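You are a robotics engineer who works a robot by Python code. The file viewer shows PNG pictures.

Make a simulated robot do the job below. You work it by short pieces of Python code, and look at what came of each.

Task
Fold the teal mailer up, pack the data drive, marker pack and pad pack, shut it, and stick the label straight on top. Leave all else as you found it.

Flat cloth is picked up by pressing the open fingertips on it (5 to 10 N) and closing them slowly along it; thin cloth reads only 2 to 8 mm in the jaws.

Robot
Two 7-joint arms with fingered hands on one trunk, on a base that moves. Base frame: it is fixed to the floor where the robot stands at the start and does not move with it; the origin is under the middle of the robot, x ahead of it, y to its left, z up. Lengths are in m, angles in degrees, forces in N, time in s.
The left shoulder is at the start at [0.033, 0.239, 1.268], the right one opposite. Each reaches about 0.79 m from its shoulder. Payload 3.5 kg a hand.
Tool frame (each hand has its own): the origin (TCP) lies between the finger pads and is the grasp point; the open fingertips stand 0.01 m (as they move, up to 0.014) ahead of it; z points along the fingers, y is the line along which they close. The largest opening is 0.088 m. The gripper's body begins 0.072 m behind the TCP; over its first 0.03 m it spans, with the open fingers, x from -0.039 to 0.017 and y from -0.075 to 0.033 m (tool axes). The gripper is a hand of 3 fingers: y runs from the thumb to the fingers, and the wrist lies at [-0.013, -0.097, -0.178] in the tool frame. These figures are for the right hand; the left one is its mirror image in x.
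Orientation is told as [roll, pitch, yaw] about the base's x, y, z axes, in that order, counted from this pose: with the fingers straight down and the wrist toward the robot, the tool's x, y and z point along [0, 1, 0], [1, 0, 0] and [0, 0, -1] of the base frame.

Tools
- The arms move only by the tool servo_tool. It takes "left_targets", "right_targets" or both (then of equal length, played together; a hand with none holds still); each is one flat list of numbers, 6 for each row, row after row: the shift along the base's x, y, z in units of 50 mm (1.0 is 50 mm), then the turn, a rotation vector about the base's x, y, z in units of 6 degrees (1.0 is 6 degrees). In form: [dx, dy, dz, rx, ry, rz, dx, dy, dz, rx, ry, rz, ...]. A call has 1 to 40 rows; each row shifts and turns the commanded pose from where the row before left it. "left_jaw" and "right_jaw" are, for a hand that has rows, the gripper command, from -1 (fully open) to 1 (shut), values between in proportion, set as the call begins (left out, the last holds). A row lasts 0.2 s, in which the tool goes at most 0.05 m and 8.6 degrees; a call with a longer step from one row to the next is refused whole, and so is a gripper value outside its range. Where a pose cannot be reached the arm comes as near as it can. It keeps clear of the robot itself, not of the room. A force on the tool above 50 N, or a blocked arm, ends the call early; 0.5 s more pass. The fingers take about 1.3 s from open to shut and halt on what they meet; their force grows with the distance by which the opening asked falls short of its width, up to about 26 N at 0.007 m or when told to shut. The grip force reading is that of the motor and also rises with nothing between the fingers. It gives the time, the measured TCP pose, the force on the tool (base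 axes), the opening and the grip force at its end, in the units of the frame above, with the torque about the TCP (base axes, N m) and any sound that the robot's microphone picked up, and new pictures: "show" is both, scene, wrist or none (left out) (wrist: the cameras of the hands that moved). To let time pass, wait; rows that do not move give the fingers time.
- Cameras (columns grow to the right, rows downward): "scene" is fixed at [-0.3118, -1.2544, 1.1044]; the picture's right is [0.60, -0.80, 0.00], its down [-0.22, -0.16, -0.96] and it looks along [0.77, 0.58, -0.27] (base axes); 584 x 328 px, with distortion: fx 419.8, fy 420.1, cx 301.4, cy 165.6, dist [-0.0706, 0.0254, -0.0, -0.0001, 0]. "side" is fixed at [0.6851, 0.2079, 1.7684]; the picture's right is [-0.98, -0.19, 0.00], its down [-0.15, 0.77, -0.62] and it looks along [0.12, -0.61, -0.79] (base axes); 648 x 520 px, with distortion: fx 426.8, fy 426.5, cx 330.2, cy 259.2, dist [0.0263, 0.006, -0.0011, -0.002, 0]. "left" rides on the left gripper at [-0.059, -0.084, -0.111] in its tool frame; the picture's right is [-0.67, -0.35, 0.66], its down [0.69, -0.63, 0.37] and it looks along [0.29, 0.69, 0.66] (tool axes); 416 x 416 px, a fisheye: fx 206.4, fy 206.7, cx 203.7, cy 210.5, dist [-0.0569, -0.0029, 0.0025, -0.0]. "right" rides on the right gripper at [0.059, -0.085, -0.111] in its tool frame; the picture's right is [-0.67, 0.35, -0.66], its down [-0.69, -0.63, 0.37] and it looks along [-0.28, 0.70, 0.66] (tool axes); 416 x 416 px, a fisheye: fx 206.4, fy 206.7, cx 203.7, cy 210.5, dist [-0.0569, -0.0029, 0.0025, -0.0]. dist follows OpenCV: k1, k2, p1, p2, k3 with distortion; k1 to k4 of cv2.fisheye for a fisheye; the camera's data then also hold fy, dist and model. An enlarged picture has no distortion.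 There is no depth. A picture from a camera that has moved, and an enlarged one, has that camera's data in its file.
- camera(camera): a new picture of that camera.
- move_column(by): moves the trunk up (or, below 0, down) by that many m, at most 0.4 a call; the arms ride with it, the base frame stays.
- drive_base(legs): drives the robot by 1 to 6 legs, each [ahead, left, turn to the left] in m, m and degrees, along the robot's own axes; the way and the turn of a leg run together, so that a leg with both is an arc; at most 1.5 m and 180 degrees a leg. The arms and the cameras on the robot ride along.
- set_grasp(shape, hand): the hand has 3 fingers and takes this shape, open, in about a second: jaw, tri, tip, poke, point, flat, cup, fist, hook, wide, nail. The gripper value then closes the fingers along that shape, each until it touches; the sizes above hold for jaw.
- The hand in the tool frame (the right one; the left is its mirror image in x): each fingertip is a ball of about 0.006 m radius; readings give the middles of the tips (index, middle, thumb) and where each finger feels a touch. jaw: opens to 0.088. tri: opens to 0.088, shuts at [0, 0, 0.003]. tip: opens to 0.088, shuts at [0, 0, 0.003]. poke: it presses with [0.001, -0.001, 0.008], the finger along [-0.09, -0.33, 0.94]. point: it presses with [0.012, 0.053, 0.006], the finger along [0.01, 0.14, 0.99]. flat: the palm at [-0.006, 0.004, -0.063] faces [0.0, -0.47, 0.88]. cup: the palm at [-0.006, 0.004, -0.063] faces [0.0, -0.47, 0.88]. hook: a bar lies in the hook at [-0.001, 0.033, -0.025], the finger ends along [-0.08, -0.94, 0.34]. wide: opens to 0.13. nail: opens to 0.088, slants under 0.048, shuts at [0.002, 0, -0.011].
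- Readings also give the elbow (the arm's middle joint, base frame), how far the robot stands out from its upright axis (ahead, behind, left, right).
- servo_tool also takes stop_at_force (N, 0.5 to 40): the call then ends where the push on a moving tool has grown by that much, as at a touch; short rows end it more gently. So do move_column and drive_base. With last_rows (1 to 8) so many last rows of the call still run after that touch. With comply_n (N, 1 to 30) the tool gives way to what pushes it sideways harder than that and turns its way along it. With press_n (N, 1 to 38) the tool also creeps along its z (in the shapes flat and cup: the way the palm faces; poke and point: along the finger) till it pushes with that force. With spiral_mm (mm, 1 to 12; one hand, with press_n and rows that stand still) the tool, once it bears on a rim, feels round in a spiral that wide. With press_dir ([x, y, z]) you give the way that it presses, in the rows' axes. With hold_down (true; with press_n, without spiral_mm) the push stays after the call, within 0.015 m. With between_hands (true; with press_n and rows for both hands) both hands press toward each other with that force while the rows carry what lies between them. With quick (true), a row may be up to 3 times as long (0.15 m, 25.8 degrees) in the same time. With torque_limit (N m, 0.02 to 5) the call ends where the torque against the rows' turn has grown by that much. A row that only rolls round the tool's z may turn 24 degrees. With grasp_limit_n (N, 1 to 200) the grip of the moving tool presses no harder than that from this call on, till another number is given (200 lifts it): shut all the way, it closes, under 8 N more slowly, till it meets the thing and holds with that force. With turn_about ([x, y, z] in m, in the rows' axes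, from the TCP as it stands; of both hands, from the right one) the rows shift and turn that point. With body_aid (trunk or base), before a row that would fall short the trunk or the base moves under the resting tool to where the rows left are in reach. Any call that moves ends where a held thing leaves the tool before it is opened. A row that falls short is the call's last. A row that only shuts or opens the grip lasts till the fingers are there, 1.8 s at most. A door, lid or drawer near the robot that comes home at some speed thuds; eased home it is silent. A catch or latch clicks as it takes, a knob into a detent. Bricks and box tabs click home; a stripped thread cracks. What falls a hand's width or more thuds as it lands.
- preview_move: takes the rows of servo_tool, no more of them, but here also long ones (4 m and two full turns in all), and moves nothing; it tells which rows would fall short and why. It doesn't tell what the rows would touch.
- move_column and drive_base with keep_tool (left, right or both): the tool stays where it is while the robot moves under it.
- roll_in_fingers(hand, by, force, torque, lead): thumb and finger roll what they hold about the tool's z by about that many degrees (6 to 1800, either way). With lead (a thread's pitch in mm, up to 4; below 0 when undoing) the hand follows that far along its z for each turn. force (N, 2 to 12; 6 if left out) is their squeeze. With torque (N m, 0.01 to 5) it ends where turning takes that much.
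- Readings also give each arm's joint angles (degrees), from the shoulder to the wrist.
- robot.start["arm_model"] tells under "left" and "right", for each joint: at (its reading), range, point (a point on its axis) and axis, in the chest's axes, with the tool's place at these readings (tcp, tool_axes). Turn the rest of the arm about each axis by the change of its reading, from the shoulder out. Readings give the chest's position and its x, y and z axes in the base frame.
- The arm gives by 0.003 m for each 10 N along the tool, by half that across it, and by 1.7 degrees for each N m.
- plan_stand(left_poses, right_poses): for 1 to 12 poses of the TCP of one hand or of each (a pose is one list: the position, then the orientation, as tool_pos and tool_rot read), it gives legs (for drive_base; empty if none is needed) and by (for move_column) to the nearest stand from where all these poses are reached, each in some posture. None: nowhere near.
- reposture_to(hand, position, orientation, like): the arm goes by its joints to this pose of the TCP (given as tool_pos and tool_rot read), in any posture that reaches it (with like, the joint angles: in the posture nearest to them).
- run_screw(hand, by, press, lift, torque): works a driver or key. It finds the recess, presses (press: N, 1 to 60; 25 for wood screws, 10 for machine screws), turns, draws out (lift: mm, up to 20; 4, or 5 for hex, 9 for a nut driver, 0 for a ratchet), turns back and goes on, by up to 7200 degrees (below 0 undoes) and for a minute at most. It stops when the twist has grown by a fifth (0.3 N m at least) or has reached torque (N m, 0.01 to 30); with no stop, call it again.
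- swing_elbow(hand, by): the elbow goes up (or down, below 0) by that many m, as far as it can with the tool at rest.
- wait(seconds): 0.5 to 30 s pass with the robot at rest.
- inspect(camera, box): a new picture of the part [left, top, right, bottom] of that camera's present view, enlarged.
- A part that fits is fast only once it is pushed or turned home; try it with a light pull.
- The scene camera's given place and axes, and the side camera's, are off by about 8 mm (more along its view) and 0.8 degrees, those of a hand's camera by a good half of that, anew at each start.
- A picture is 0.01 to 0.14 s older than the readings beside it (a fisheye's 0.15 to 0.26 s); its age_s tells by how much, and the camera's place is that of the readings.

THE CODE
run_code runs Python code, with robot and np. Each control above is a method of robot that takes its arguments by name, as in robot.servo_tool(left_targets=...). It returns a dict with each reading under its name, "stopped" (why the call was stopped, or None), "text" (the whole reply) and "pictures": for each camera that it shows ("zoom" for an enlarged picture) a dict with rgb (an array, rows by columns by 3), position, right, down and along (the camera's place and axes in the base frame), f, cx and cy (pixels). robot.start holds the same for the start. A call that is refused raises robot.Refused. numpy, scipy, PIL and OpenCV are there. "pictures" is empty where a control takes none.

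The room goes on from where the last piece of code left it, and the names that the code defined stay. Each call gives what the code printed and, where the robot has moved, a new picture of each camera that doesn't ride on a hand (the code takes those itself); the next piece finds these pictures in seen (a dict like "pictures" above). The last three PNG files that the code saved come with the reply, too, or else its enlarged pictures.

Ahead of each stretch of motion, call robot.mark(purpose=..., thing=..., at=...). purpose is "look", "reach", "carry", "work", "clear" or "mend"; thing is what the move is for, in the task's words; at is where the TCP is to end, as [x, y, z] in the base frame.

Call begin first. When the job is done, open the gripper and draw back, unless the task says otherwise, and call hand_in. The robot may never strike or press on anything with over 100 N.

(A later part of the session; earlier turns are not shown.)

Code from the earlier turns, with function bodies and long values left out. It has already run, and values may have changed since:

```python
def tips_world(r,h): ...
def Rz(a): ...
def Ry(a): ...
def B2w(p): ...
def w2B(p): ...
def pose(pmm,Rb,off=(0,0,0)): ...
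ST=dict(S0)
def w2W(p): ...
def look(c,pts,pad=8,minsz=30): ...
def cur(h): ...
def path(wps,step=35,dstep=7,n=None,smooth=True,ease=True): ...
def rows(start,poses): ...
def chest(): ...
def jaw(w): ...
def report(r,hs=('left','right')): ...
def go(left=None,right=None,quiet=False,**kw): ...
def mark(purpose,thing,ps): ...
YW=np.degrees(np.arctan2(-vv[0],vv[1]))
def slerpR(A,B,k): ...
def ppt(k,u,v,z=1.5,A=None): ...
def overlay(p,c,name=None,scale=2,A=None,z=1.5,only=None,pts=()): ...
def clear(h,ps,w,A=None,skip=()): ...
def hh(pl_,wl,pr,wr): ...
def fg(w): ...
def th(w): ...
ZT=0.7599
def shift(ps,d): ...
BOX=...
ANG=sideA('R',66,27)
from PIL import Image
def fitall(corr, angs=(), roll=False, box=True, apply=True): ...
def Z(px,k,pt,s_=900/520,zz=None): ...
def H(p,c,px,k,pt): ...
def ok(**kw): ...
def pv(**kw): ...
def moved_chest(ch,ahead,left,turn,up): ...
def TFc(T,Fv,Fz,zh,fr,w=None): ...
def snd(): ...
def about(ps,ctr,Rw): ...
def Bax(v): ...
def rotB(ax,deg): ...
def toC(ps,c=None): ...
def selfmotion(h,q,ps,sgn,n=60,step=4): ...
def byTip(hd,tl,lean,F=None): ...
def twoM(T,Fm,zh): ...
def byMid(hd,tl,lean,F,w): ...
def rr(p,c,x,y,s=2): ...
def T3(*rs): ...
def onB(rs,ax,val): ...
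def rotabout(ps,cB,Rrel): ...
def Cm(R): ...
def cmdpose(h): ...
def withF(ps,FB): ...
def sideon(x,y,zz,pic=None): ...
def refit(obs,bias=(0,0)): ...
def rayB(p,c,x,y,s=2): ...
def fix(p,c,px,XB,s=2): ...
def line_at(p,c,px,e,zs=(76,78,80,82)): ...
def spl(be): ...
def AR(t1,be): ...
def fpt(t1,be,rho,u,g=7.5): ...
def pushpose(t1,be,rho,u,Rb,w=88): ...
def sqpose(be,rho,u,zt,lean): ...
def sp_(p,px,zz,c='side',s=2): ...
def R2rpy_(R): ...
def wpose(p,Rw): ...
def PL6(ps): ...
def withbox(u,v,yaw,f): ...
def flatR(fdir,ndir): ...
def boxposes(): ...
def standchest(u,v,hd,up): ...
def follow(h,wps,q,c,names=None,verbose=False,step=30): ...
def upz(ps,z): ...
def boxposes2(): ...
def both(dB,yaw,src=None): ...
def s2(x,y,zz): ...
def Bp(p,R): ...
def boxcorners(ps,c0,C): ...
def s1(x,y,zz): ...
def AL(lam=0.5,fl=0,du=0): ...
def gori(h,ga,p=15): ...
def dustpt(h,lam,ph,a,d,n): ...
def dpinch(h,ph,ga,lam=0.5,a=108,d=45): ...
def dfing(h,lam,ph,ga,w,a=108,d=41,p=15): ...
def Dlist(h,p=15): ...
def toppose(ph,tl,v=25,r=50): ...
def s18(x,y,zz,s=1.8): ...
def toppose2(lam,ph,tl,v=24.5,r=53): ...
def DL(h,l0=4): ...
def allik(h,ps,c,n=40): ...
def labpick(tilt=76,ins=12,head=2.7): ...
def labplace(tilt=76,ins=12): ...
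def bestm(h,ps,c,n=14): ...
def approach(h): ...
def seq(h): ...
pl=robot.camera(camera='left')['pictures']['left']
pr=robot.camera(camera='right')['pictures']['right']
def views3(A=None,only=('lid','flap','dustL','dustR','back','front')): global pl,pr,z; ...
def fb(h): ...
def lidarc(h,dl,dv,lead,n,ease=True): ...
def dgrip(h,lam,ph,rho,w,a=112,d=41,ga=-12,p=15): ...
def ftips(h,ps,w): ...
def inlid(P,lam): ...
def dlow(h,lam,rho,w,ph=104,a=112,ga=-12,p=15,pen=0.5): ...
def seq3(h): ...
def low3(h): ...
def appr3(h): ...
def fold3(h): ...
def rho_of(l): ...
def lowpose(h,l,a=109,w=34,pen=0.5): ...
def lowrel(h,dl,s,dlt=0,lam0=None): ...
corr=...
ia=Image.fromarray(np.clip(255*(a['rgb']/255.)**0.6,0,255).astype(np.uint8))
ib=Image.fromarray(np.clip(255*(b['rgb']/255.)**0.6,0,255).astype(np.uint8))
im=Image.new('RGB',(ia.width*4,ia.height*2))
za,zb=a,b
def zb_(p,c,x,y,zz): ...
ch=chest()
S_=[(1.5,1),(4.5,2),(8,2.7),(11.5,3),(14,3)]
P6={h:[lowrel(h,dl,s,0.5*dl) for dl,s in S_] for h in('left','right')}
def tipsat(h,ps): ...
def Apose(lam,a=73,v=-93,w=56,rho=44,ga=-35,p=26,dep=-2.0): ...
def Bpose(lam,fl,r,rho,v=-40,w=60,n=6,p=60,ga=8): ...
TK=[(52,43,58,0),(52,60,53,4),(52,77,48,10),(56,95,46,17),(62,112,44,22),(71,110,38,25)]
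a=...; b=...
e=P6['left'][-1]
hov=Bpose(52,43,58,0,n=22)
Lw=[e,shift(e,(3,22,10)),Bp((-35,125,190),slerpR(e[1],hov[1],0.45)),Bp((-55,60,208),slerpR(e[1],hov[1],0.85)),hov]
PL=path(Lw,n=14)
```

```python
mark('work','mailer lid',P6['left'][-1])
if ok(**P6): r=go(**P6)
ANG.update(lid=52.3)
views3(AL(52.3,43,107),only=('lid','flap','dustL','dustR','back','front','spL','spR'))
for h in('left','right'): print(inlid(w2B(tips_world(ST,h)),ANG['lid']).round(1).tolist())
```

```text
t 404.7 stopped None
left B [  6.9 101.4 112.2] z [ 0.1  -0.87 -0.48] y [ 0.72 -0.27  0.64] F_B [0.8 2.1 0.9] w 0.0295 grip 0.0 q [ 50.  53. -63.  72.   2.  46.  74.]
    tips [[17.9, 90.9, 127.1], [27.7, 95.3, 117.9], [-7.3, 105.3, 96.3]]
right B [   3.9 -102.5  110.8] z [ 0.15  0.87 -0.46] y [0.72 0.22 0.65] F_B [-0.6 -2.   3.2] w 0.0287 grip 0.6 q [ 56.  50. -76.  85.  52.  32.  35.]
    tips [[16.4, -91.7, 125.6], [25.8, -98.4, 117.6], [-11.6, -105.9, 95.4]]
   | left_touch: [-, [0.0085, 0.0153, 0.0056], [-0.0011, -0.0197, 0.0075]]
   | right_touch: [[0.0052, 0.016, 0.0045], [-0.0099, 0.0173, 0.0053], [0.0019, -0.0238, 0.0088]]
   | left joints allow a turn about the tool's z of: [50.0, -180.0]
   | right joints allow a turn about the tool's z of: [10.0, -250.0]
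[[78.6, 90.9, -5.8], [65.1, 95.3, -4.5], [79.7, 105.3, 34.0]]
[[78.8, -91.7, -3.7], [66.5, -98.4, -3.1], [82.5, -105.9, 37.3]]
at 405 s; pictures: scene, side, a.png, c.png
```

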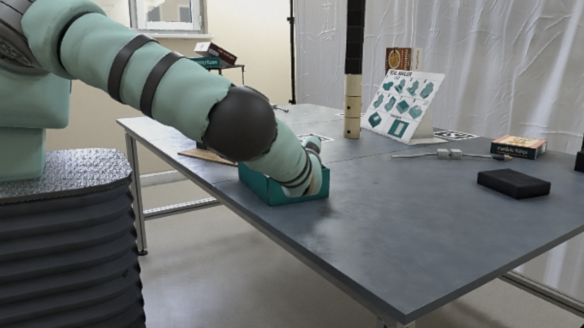

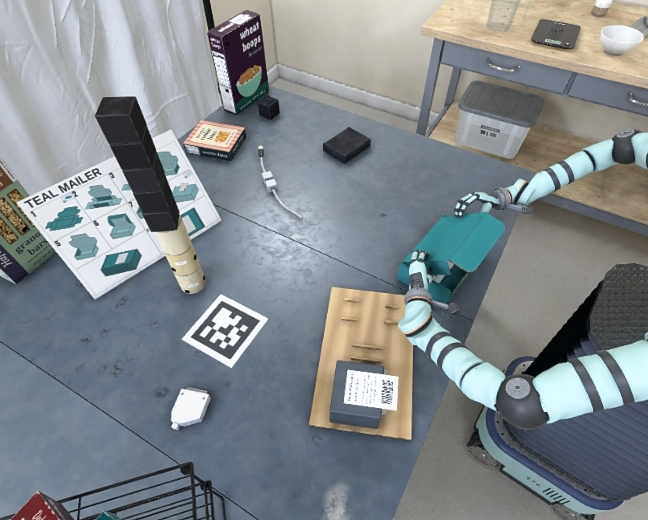

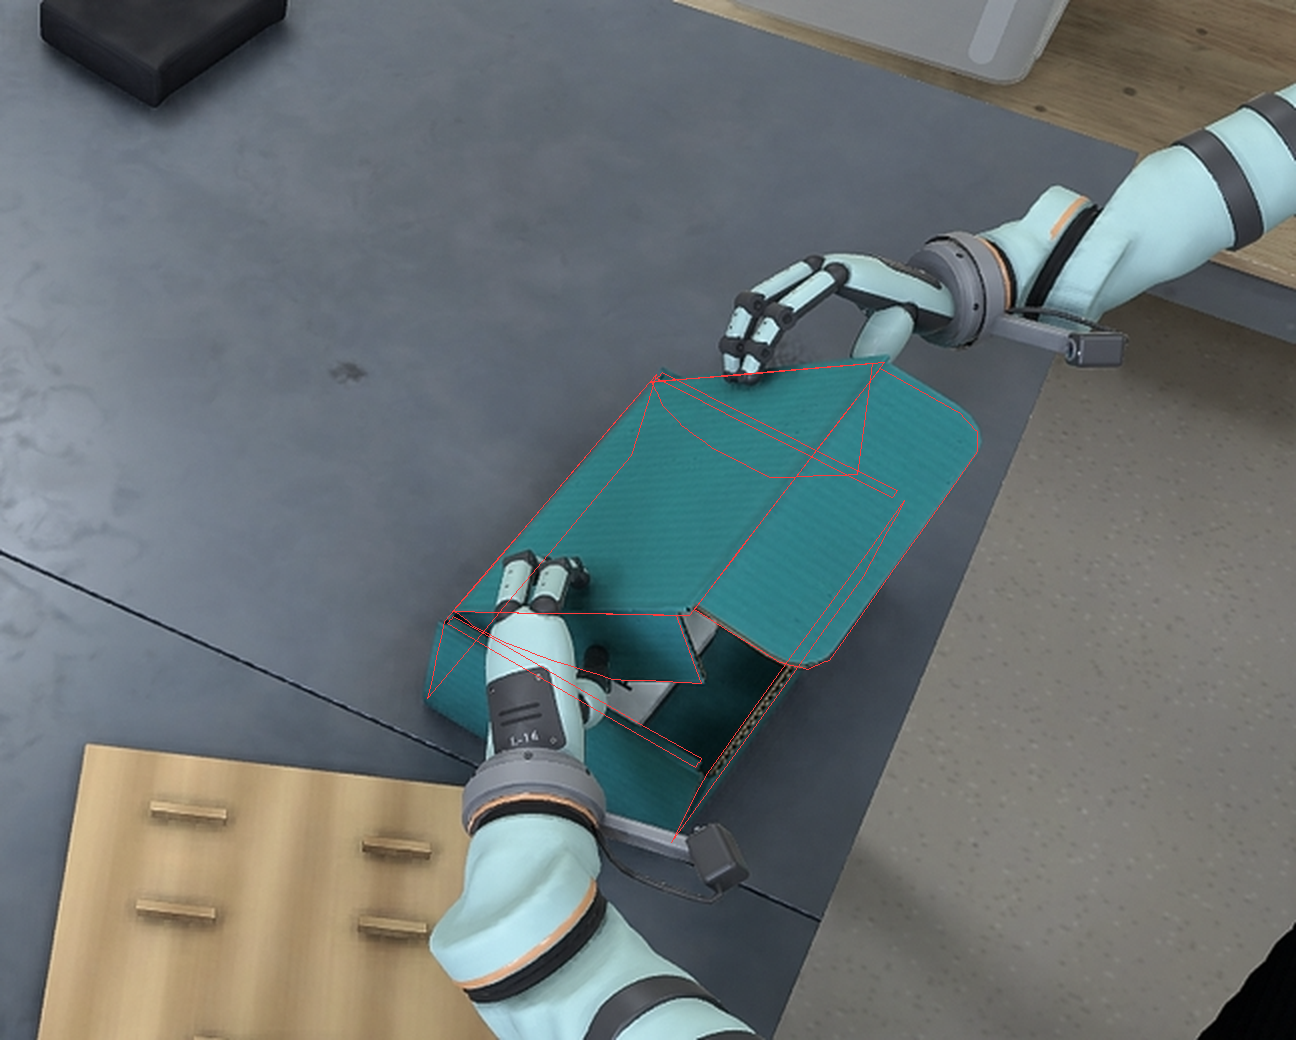

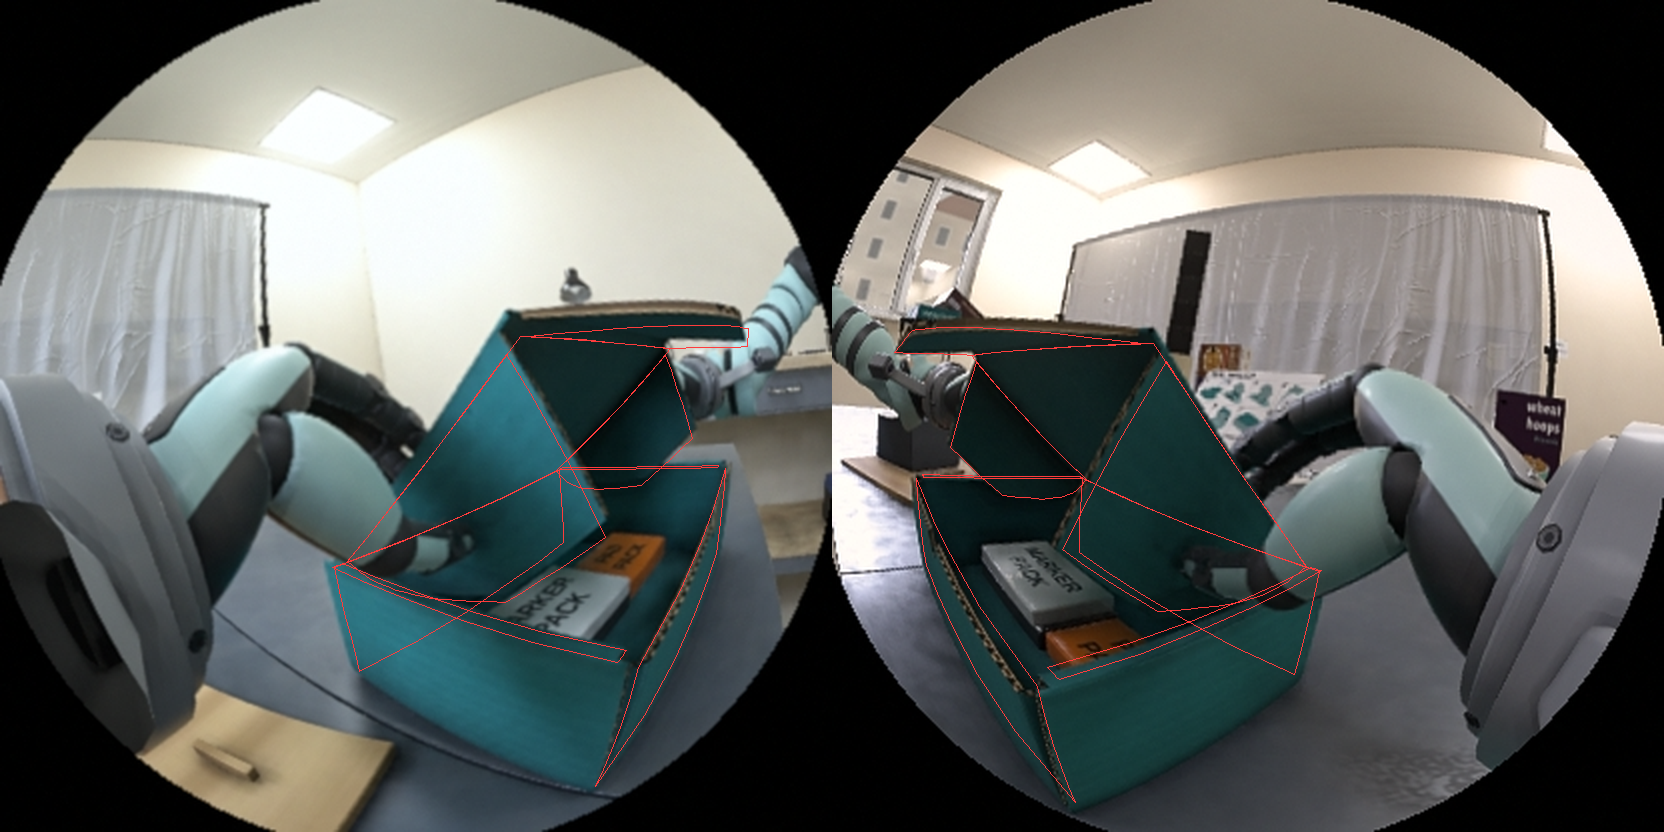

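```python
ANG.update(lid=51.6,dustL=90,dustR=90)
aE=Apose(52.3,a=72.6,v=-93,dep=-3.2)
R0=cur('right')[1]; PR=[]
fc=w2B(tips_world(ST,'right'))[:2].mean(0); fe=ftips('right',aE,56)[:2].mean(0)
for k,w in zip((0.2,0.45,0.7,0.9,1),(44,56,56,56,56)):
    R=slerpR(R0,aE[1],k); loc=np.array([-2,w/2+6.15,3.35])/1000
    PR.append((B2w(fc*(1-k)+fe*k)-R@loc,R))
print([ftips('right',p,w)[2].round().tolist() for p,w in zip(PR,(44,56,56,56,56))])
TK=[(51.6,43,58,10),(51.6,60,53,17),(51.6,77,48,22),(56,95,46,27),(62,112,44,31),(71,110,38,33)]
for lam,fl,r_,rho in TK:
    b=Bpose(lam,fl,r_,rho); print(clear('left',b,60,AL(lam,fl,90),skip=('base',)),hh(b,60,Apose(lam),56))
e=cur('left'); hov=Bpose(51.6,43,58,10,n=20)
Lw=[shift(e,(2,18,12)),Bp((-30,128,180),slerpR(e[1],hov[1],0.4)),Bp((-55,65,208),slerpR(e[1],hov[1],0.82)),hov]
PL=[shift(e,(1,7,5)),Lw[0]]+path(Lw,n=12)
print([list(clear('left',p,60 if i>0 else 44,skip=('base',)).items())[0] for i,p in enumerate(PL)])
R_=np.array(rows(e,PL)).reshape(-1,6); print(np.linalg.norm(R_[:,:3],axis=1).max()*50,np.linalg.norm(R_[:,3:],axis=1).max()*6)
PR=PR+[PR[-1]]*(len(PL)-len(PR))
good=ok(left=PL,right=PR); print(good)
if good:
    mark('reach','mailer front flap',PL[-1])
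    r=go(left=PL,right=PR,left_jaw=jaw(60),right_jaw=jaw(56))
    views3(only=('lid','flap','dustL','dustR','back','front','spL','spR'))
    print(inlid(w2B(tips_world(ST,'right')),ANG['lid']).round(1).tolist())
```

```text
[[-20.0, -111.0, 87.0], [-27.0, -121.0, 80.0], [-24.0, -126.0, 82.0], [-22.0, -130.0, 83.0], [-21.0, -132.0, 84.0]]
{'flap': (1, 0), 'lid': (8, 23), 'dustR': (69, 12)} 76
{'flap': (0, 0), 'lid': (6, 23), 'dustR': (68, 12)} 72
{'flap': (0, 0), 'lid': (7, 23), 'front': (65, 0)} 66
{'flap': (0, 0), 'lid': (6, 23), 'front': (43, 0)} 58
{'flap': (0, 0), 'lid': (7, 39), 'front': (25, 0)} 51
{'flap': (0, 0), 'lid': (7, 23), 'front': (8, 0)} 50
[('dustL', (-1, 0)), ('dustL', (12, 0)), ('dustL', (19, 0)), ('dustL', (22, 0)), ('dustL', (23, 0)), ('lid', (25, 0)), ('flap', (16, 0)), ('flap', (14, 0)), ('flap', (24, 0)), ('flap', (28, 0)), ('flap', (28, 0)), ('flap', (26, 0)), ('flap', (21, 0)), ('flap', (15, 0))]
25.261194036095326 6.027213860345128
True
t 408.0 stopped None
left B [-65.1 -36.6 190.3] z [ 0.22 -0.49 -0.84] y [0.98 0.13 0.18] F_B [ 0.   0.1 -0.3] w 0.0575 grip 0.1 q [ 64.  45. -60. 124.  47. -86. 130.]
    tips [[-30.4, -37.7, 196.8], [-29.6, -25.4, 188.9], [-100.0, -42.4, 181.9]]
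right B [   0.3 -113.9  105.4] z [-0.06  0.74 -0.67] y [0.6  0.57 0.57] F_B [-0.   0.2  1.5] w 0.0548 grip 0.0 q [  77.   52. -100.   79.   31.   40.   56.]
    tips [[14.3, -90.8, 123.0], [27.5, -95.4, 118.1], [-20.0, -133.0, 83.7]]
   | right_touch: [[0.0063, 0.0281, 0.0056], -, -]
   | left joints allow a turn about the tool's z of: [340.0, -40.0]
   | right joints allow a turn about the tool's z of: [170.0, -60.0]
[[78.9, -90.8, 0.6], [65.5, -95.4, -3.7], [81.4, -133.0, 52.7]]
at 408 s; pictures: scene, side, a.png, c.png
```

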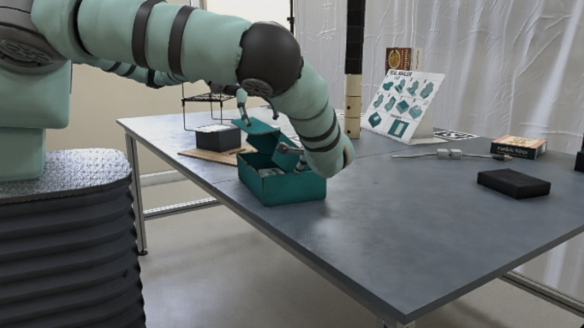

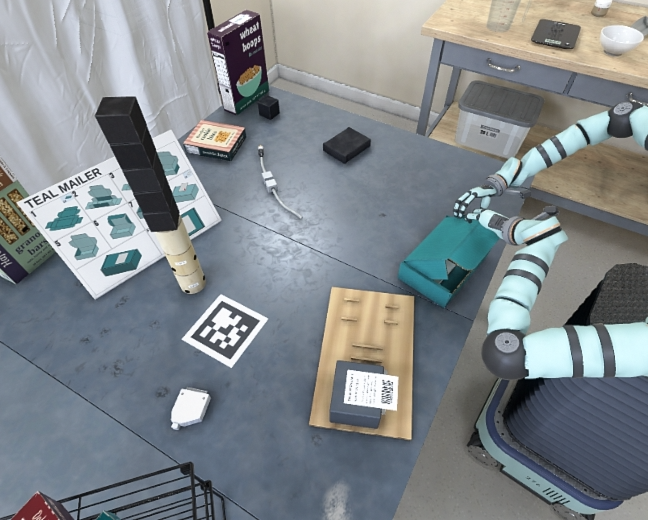

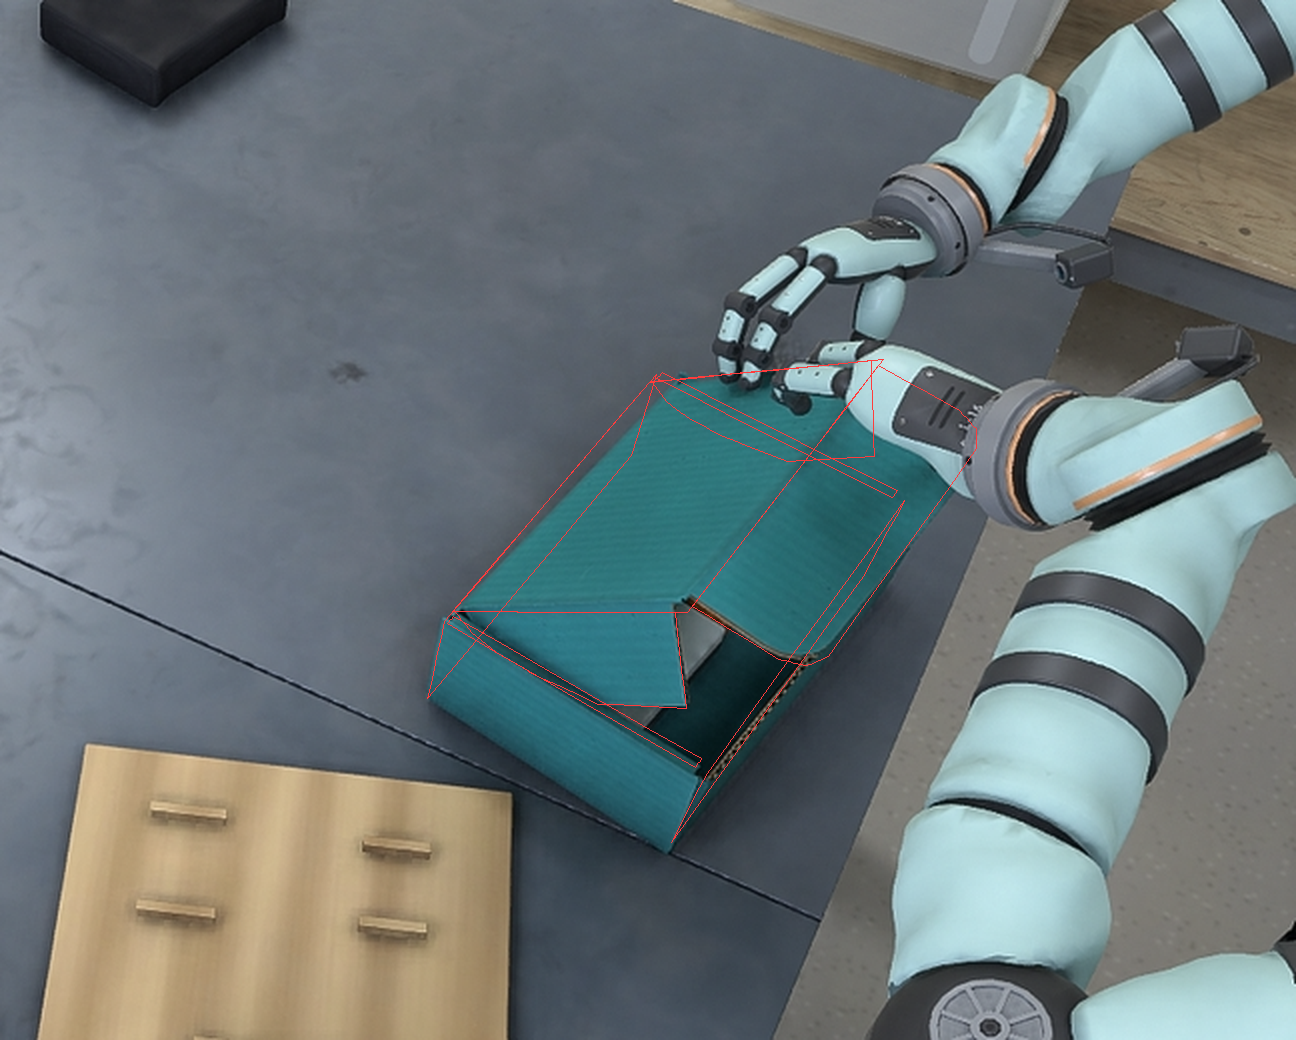

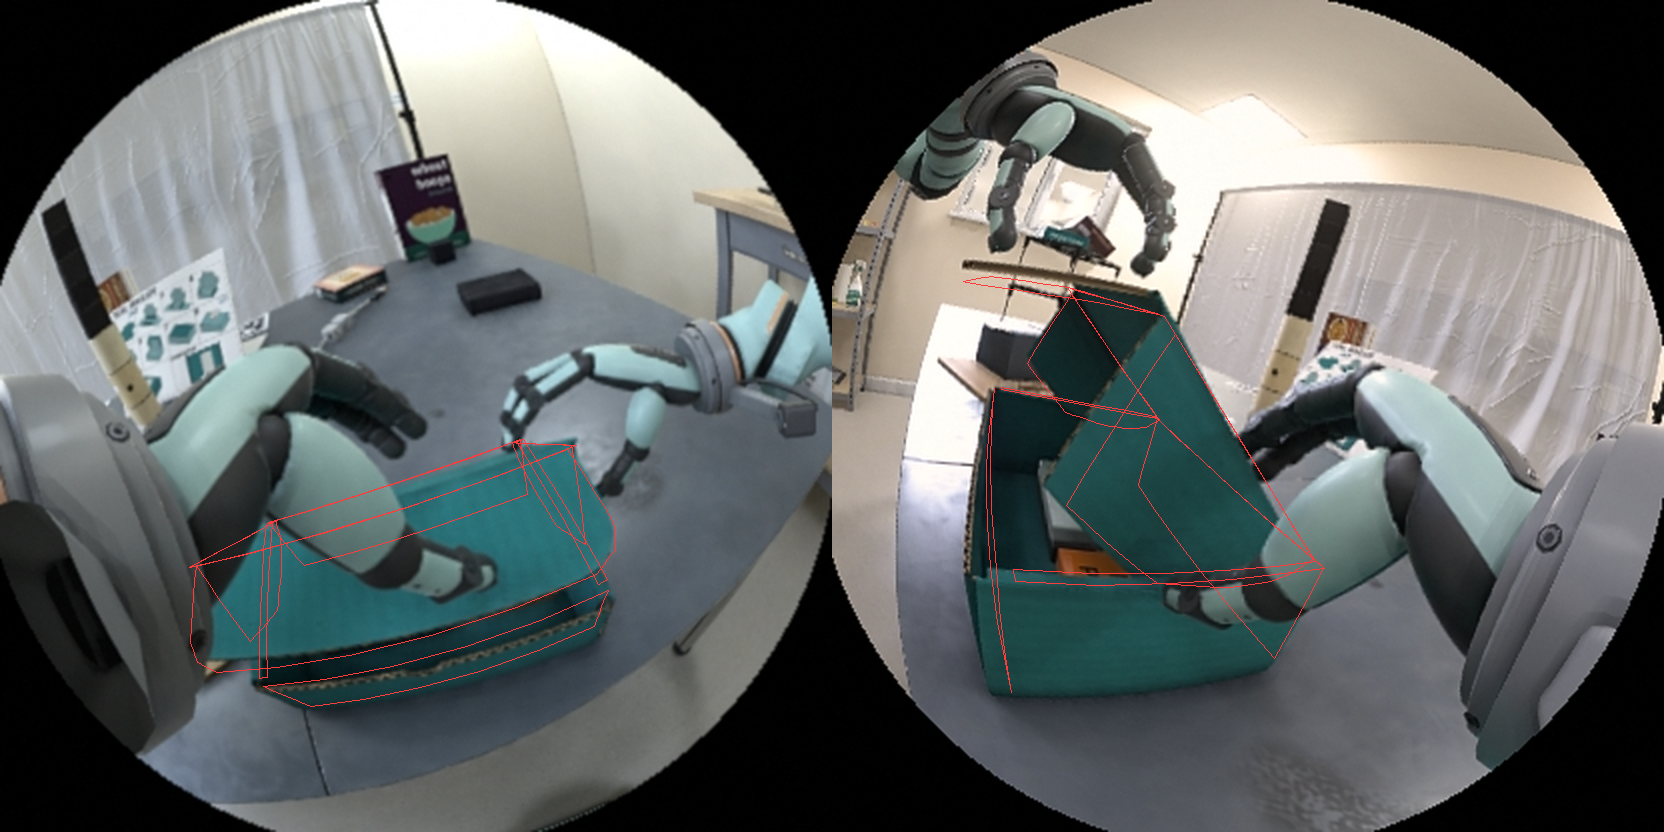

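```python
ANG.update(lid=49,dustL=89,dustR=89)
corr=[Z((428,702),'base',(78,119.5,2),2),Z((668,853),'base',(-78,119.5,2),2),Z((684,598),'lid',(298,107.5,0),2),Z((686,706),'dustL',(269,169,1.5),2),Z((822,650),'flap',(363,85,1.5),2),Z((457,608),'lid',(147.5,107.5,0),2),
      H(pl,'left',(576,438),'lid',(298,-107.5,0)),H(pr,'right',(1160-832,292),'lid',(298,-107.5,0)),H(pr,'right',(988-832,694),'base',(-78,-119.5,2)),H(pr,'right',(1266-832,672),'base',(78,-119.5,2))]
x=fitall(corr,('lid','flap'),box=True,apply=True)
print(w2W(BOX['o']),BOX['yaw']-YW)
views3(only=('lid','flap','dustL','dustR','back','front','outR','outL'))
print(inlid(w2B(tips_world(ST,'right')),ANG['lid']).round(1).tolist())
z2=look('scene',np.array([B2w(np.array(p,float)) for p in [(-130,-140,0),(-130,140,0),(100,-140,0),(100,140,0),(-30,-120,200),(-30,120,200)]]))
overlay(z2,'scene','b.png',scale=2,only=['lid','flap','dustL','dustR','front','outR'])
report(ST)
```

```text
du,dv,dyaw,roll [-6.1  0.1 -2.1 -0. ] {'lid': 48.4, 'flap': 46.9} res [1.9 1.2 1.5 1.5 0.7 0.2 0.5 1.  1.1 3.4]
[  6.7914 331.1239   0.0198] -10.365014373197642
[[71.7, -90.1, -1.1], [58.4, -94.2, -6.4], [70.1, -133.5, 50.0]]
t 408.0 stopped None
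left B [-57.6 -38.8 190.3] z [ 0.24 -0.48 -0.84] y [0.97 0.17 0.18] F_B [ 0.   0.1 -0.3] w 0.0575 grip 0.1 q [ 64.  45. -60. 124.  47. -86. 130.]
    tips [[-22.9, -38.6, 196.8], [-22.5, -26.4, 188.9], [-92.3, -45.9, 181.9]]
right B [  10.6 -113.6  105.4] z [-0.09  0.73 -0.67] y [0.57 0.59 0.57] F_B [-0.   0.2  1.5] w 0.0548 grip 0.0 q [  77.   52. -100.   79.   31.   40.   56.]
    tips [[23.7, -90.1, 123.0], [37.1, -94.2, 118.1], [-9.1, -133.5, 83.7]]
   | right_touch: [[0.0063, 0.0281, 0.0056], -, -]
   | left joints allow a turn about the tool's z of: [340.0, -40.0]
   | right joints allow a turn about the tool's z of: [170.0, -60.0]
at 408 s; pictures: a.png, c.png, b.png
```

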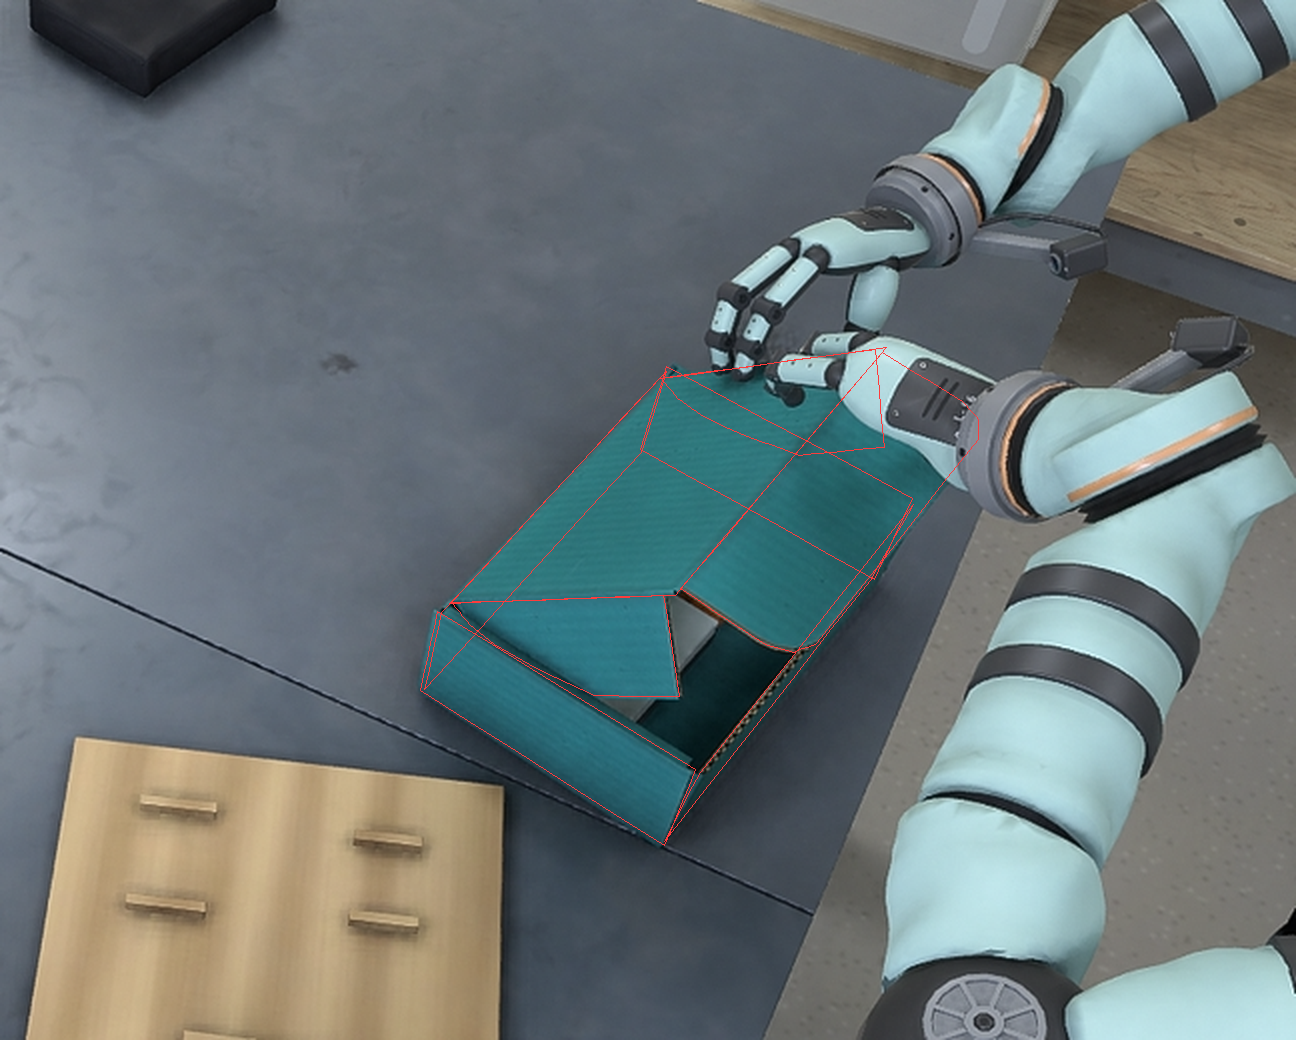

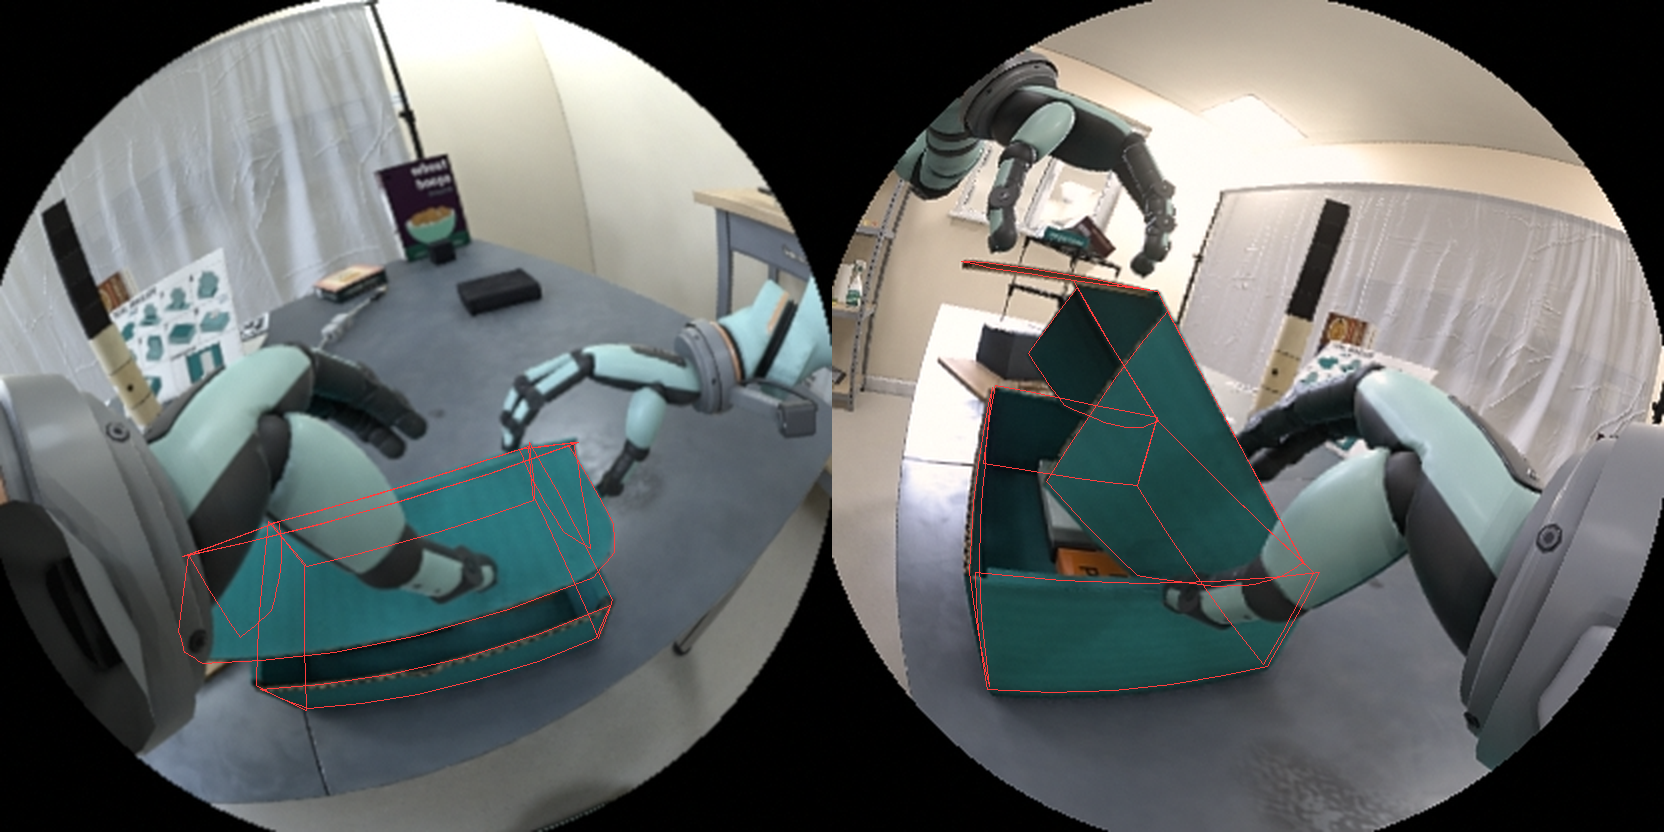

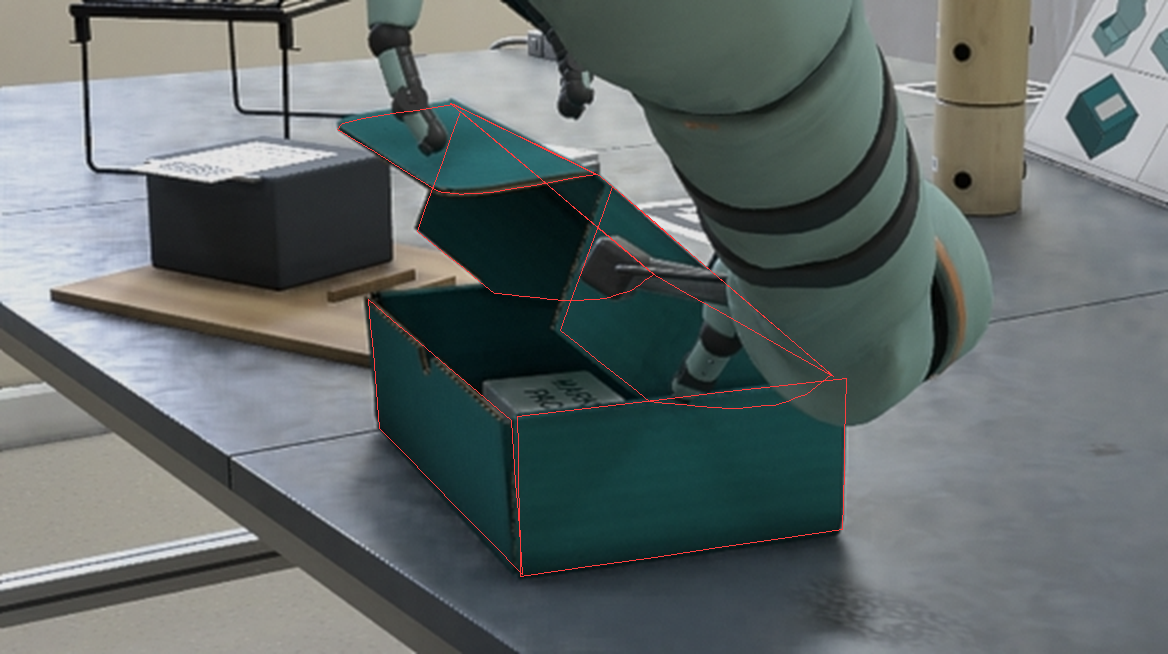

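```python
L1=48.4
TK1=[(L1,44,59,10),(L1,53,56,13),(L1,62,53,16),(L1,73,50,19),(L1,85,47,22)]
W_=[cur('left')]+[Bpose(*t,v=-45) for t in TK1]
PL=path(W_,n=11)
print([ftips('left',p,58)[2].round().tolist() for p in PL])
print([clear('left',Bpose(*t,v=-45),58,AL(t[0],t[1],90),skip=('base','flap')) for t in TK1][::2])
mark('work','mailer front flap',PL[-1])
if ok(left=PL): r=go(left=PL)
views3(AL(L1,85,90),only=('lid','flap','dustL','dustR','front','outR','outL'))
```

```text
[[-94.0, -45.0, 180.0], [-94.0, -45.0, 177.0], [-93.0, -45.0, 173.0], [-92.0, -45.0, 169.0], [-90.0, -45.0, 166.0], [-88.0, -45.0, 162.0], [-85.0, -45.0, 158.0], [-83.0, -45.0, 154.0], [-80.0, -45.0, 151.0], [-77.0, -45.0, 148.0], [-75.0, -45.0, 146.0]]
[{'lid': (9, 23), 'dustR': (65, 12), 'front': (101, 0)}, {'lid': (6, 23), 'dustR': (63, 12), 'front': (84, 0)}, {'lid': (7, 23), 'dustR': (63, 12), 'front': (69, 0)}]
t 410.6 stopped None
left B [-44.2 -38.4 162. ] z [ 0.38 -0.5  -0.78] y [0.92 0.14 0.36] F_B [-2.3 -0.5  1.1] w 0.0597 grip 0.0 q [ 57.  45. -64. 122.  23. -75. 128.]
    tips [[-11.4, -39.1, 175.2], [-9.1, -27.0, 167.4], [-76.3, -45.6, 146.2]]
right B [  10.4 -113.7  105.3] z [-0.09  0.73 -0.67] y [0.57 0.59 0.57] F_B [0.5 0.3 0.6] w 0.0552 grip 0.1 q [  77.   52. -100.   79.   31.   40.   56.]
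    tips [[24.9, -90.4, 125.7], [36.9, -94.3, 118.0], [-9.2, -133.6, 83.6]]
   | left_touch: [-, -, [0.0041, -0.0384, 0.0086]]
   | right_touch: [[0.0056, 0.0299, 0.0059], -, -]
   | left joints allow a turn about the tool's z of: [320.0, -70.0]
at 411 s; pictures: scene, side, a.png, c.png
```

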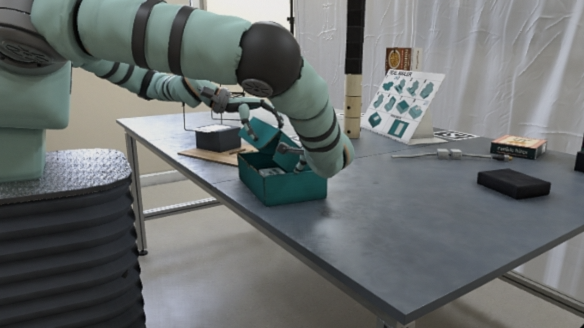

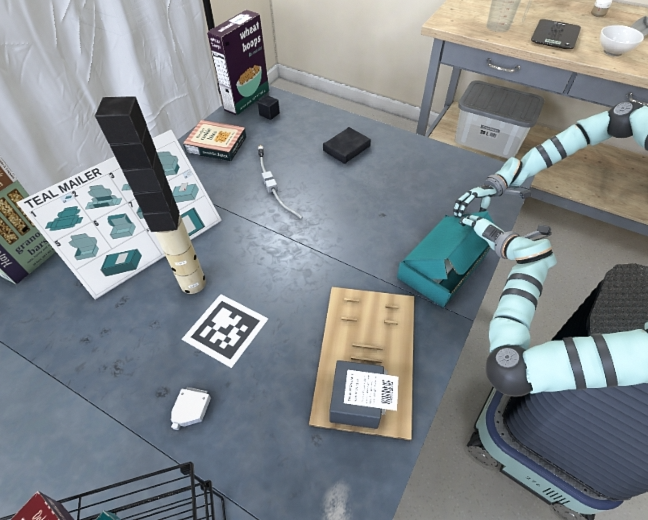

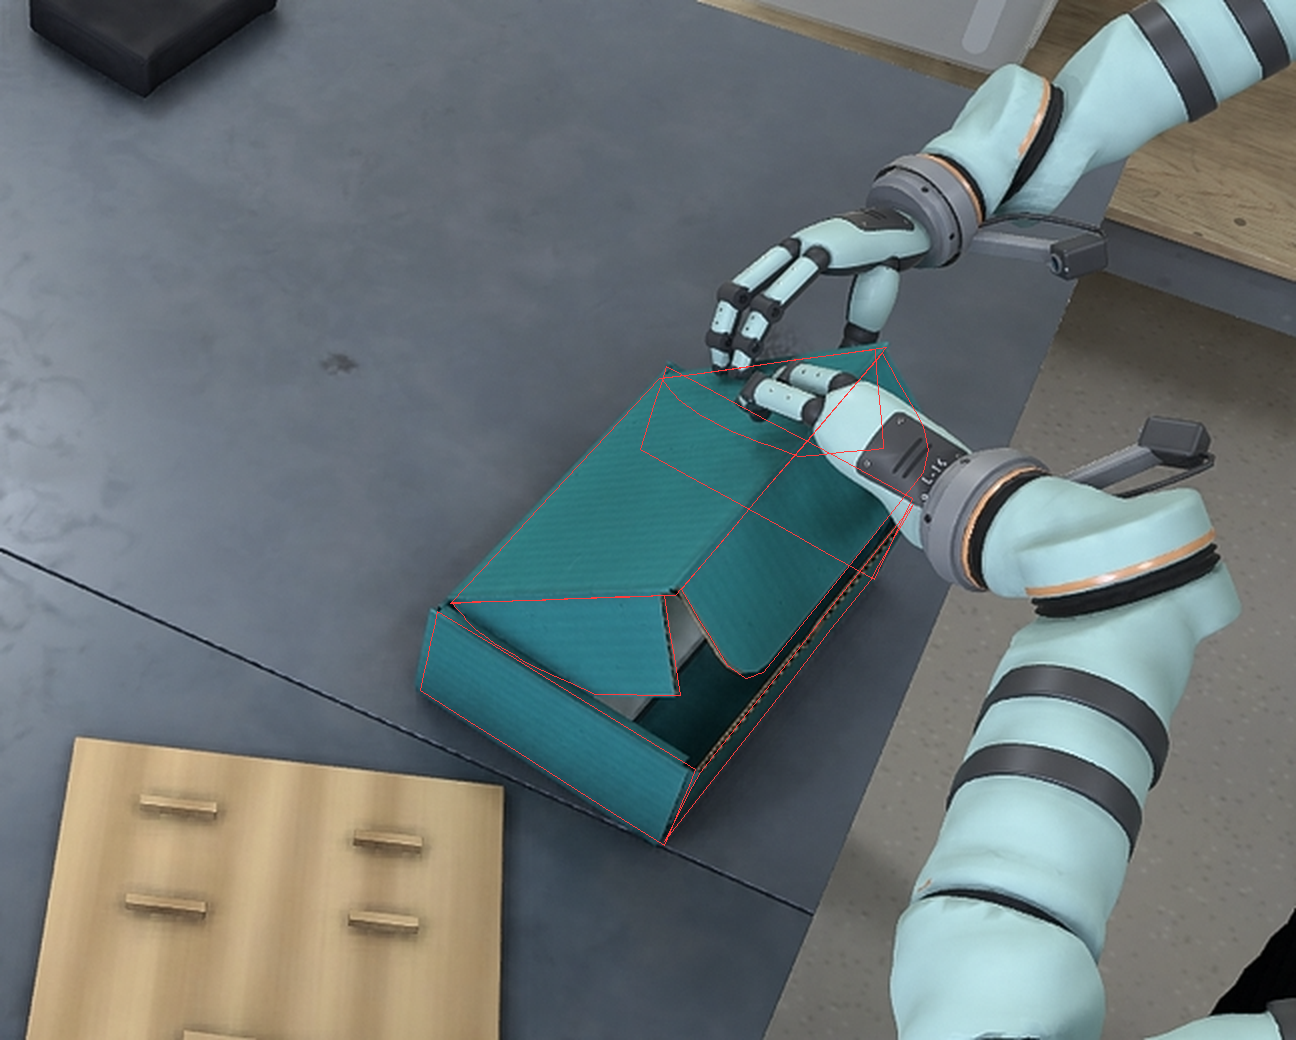

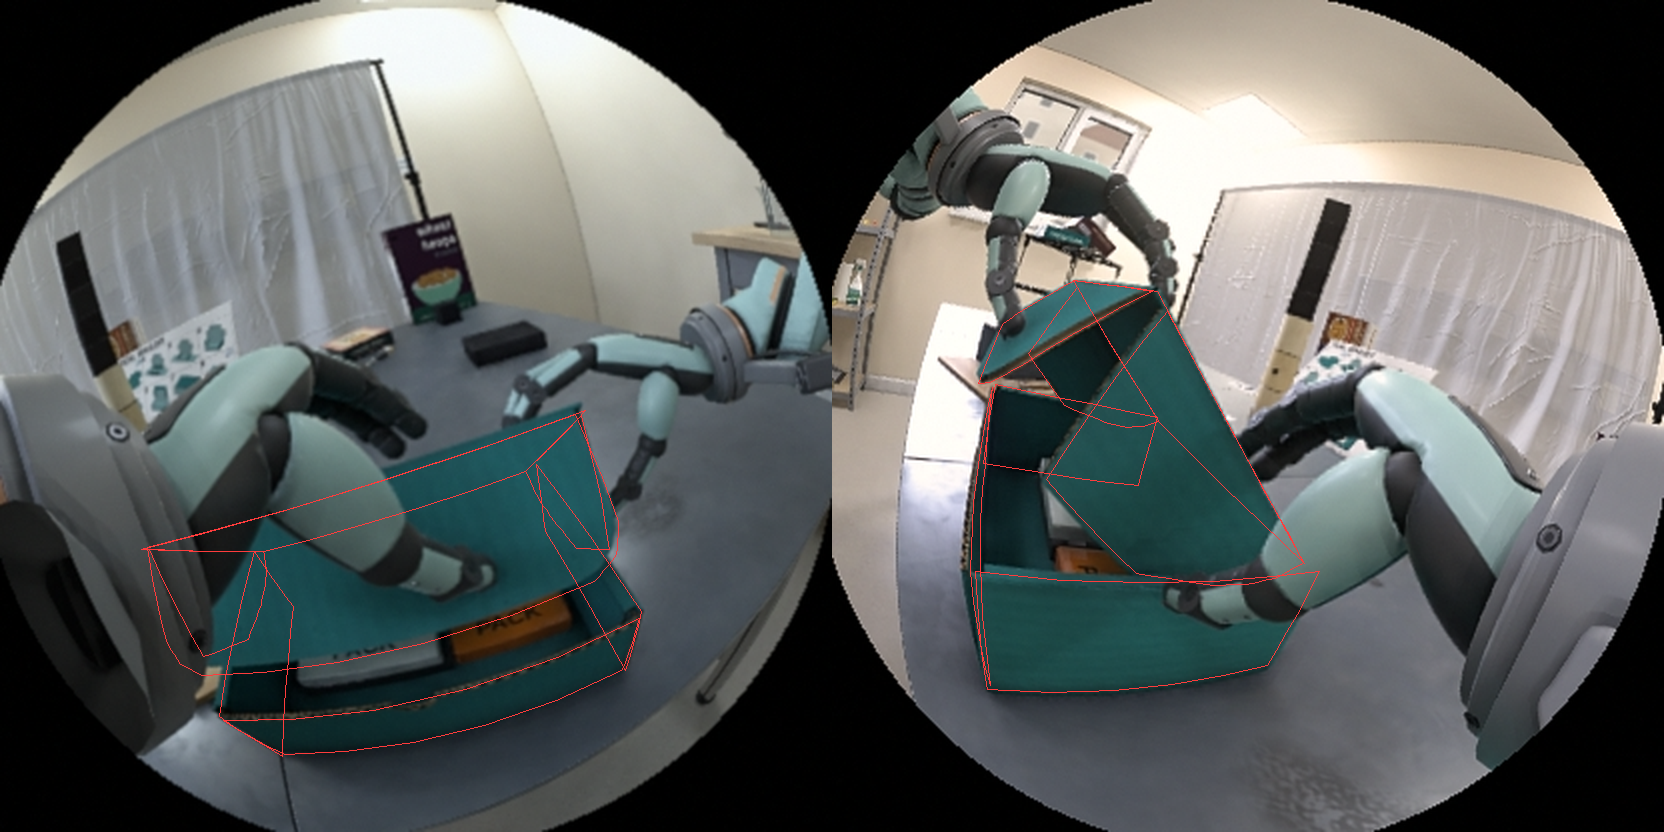

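```python
def Arel(dl,lead,p0=None,c0=None,lam0=None):
    p0=p0 or cur('right'); c0=w2B(tips_world(ST,'right'))[:2].mean(0) if c0 is None else c0
    rel=c0-[76.5,c0[1],73.5]; r2=Ry(-dl)@rel; l=np.radians((lam0 or ANG['lid'])+dl)
    return shift(p0,r2-rel+lead*np.array([-np.cos(l),0,-np.sin(l)]))
TK2=[(49,89,47,23),(50.5,94,46.5,24.5),(52.5,99,46,26),(55,103,45.5,27.5),(57.5,106.5,45,29),(59.3,109,44.5,30),(60,110,44,30.5)]
PL=[Bpose(*t,v=-45) for t in TK2]; PR=[Arel(t[0]-L1,min(3,1.0*(i+1))) for i,t in enumerate(TK2)]
print([ftips('left',p,60)[2].round().tolist() for p in PL]); print([w2B(p[0]).round(1).tolist() for p in PR])
print([ppt('flap',363,0,1.5,AL(t[0],t[1],90)).round().tolist() for t in TK2])
print(hh(PL[-1],60,PR[-1],56),clear('left',PL[-1],60,AL(60,110,90),skip=('base','flap')))
mark('work','mailer front flap',PL[-1])
if ok(left=PL,right=PR): r=go(left=PL,right=PR)
views3(AL(60,110,90),only=('lid','flap','dustL','dustR','front','outR','outL'))
z2=look('scene',np.array([B2w(np.array(p,float)) for p in [(-130,-140,0),(-130,140,0),(100,-140,0),(100,140,0),(-30,-120,170),(-30,120,170)]]))
overlay(z2,'scene','b.png',scale=2,A=AL(60,110,90),only=['lid','flap','front','outR'])
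```

```text
[[-74.0, -45.0, 141.0], [-73.0, -45.0, 135.0], [-72.0, -45.0, 127.0], [-71.0, -45.0, 120.0], [-70.0, -45.0, 112.0], [-69.0, -45.0, 107.0], [-69.0, -45.0, 106.0]]
[[9.2, -113.7, 104.1], [7.4, -113.7, 102.1], [5.2, -113.7, 99.5], [3.4, -113.7, 97.3], [1.7, -113.7, 95.0], [0.5, -113.7, 93.2], [0.1, -113.7, 92.5]]
[[-81.0, 0.0, 123.0], [-77.0, 0.0, 115.0], [-74.0, 0.0, 107.0], [-71.0, 0.0, 99.0], [-68.0, 0.0, 91.0], [-66.0, 0.0, 86.0], [-65.0, 0.0, 84.0]]
52 {'lid': (8, 23), 'front': (30, 0), 'dustR': (57, 0)}
t 412.4 stopped None
left B [-37.5 -37.9 125.5] z [ 0.51 -0.49 -0.71] y [0.85 0.14 0.51] F_B [-4.6 -0.9  1. ] w 0.0613 grip 0.1 q [ 51.  42. -68. 116.   0. -69. 131.]
    tips [[-7.2, -38.8, 143.8], [-3.8, -26.5, 136.7], [-66.6, -44.9, 104.6]]
right B [  -0.1 -114.1   92.9] z [-0.09  0.74 -0.67] y [0.58 0.59 0.57] F_B [3.  0.8 3.1] w 0.0563 grip 0.0 q [ 74.  52. -98.  80.  31.  39.  54.]
    tips [[14.5, -90.9, 113.3], [27.4, -93.7, 106.4], [-19.7, -133.9, 71.2]]
   | left_touch: [-, -, [0.0015, -0.0343, 0.0066]]
   | right_touch: [[0.0057, 0.0306, 0.0055], [-0.0089, 0.0308, 0.0064], -]
   | left joints allow a turn about the tool's z of: [60.0, -90.0]
   | right joints allow a turn about the tool's z of: [180.0, -70.0]
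at 412 s; pictures: scene, side, a.png, c.png, b.png
```

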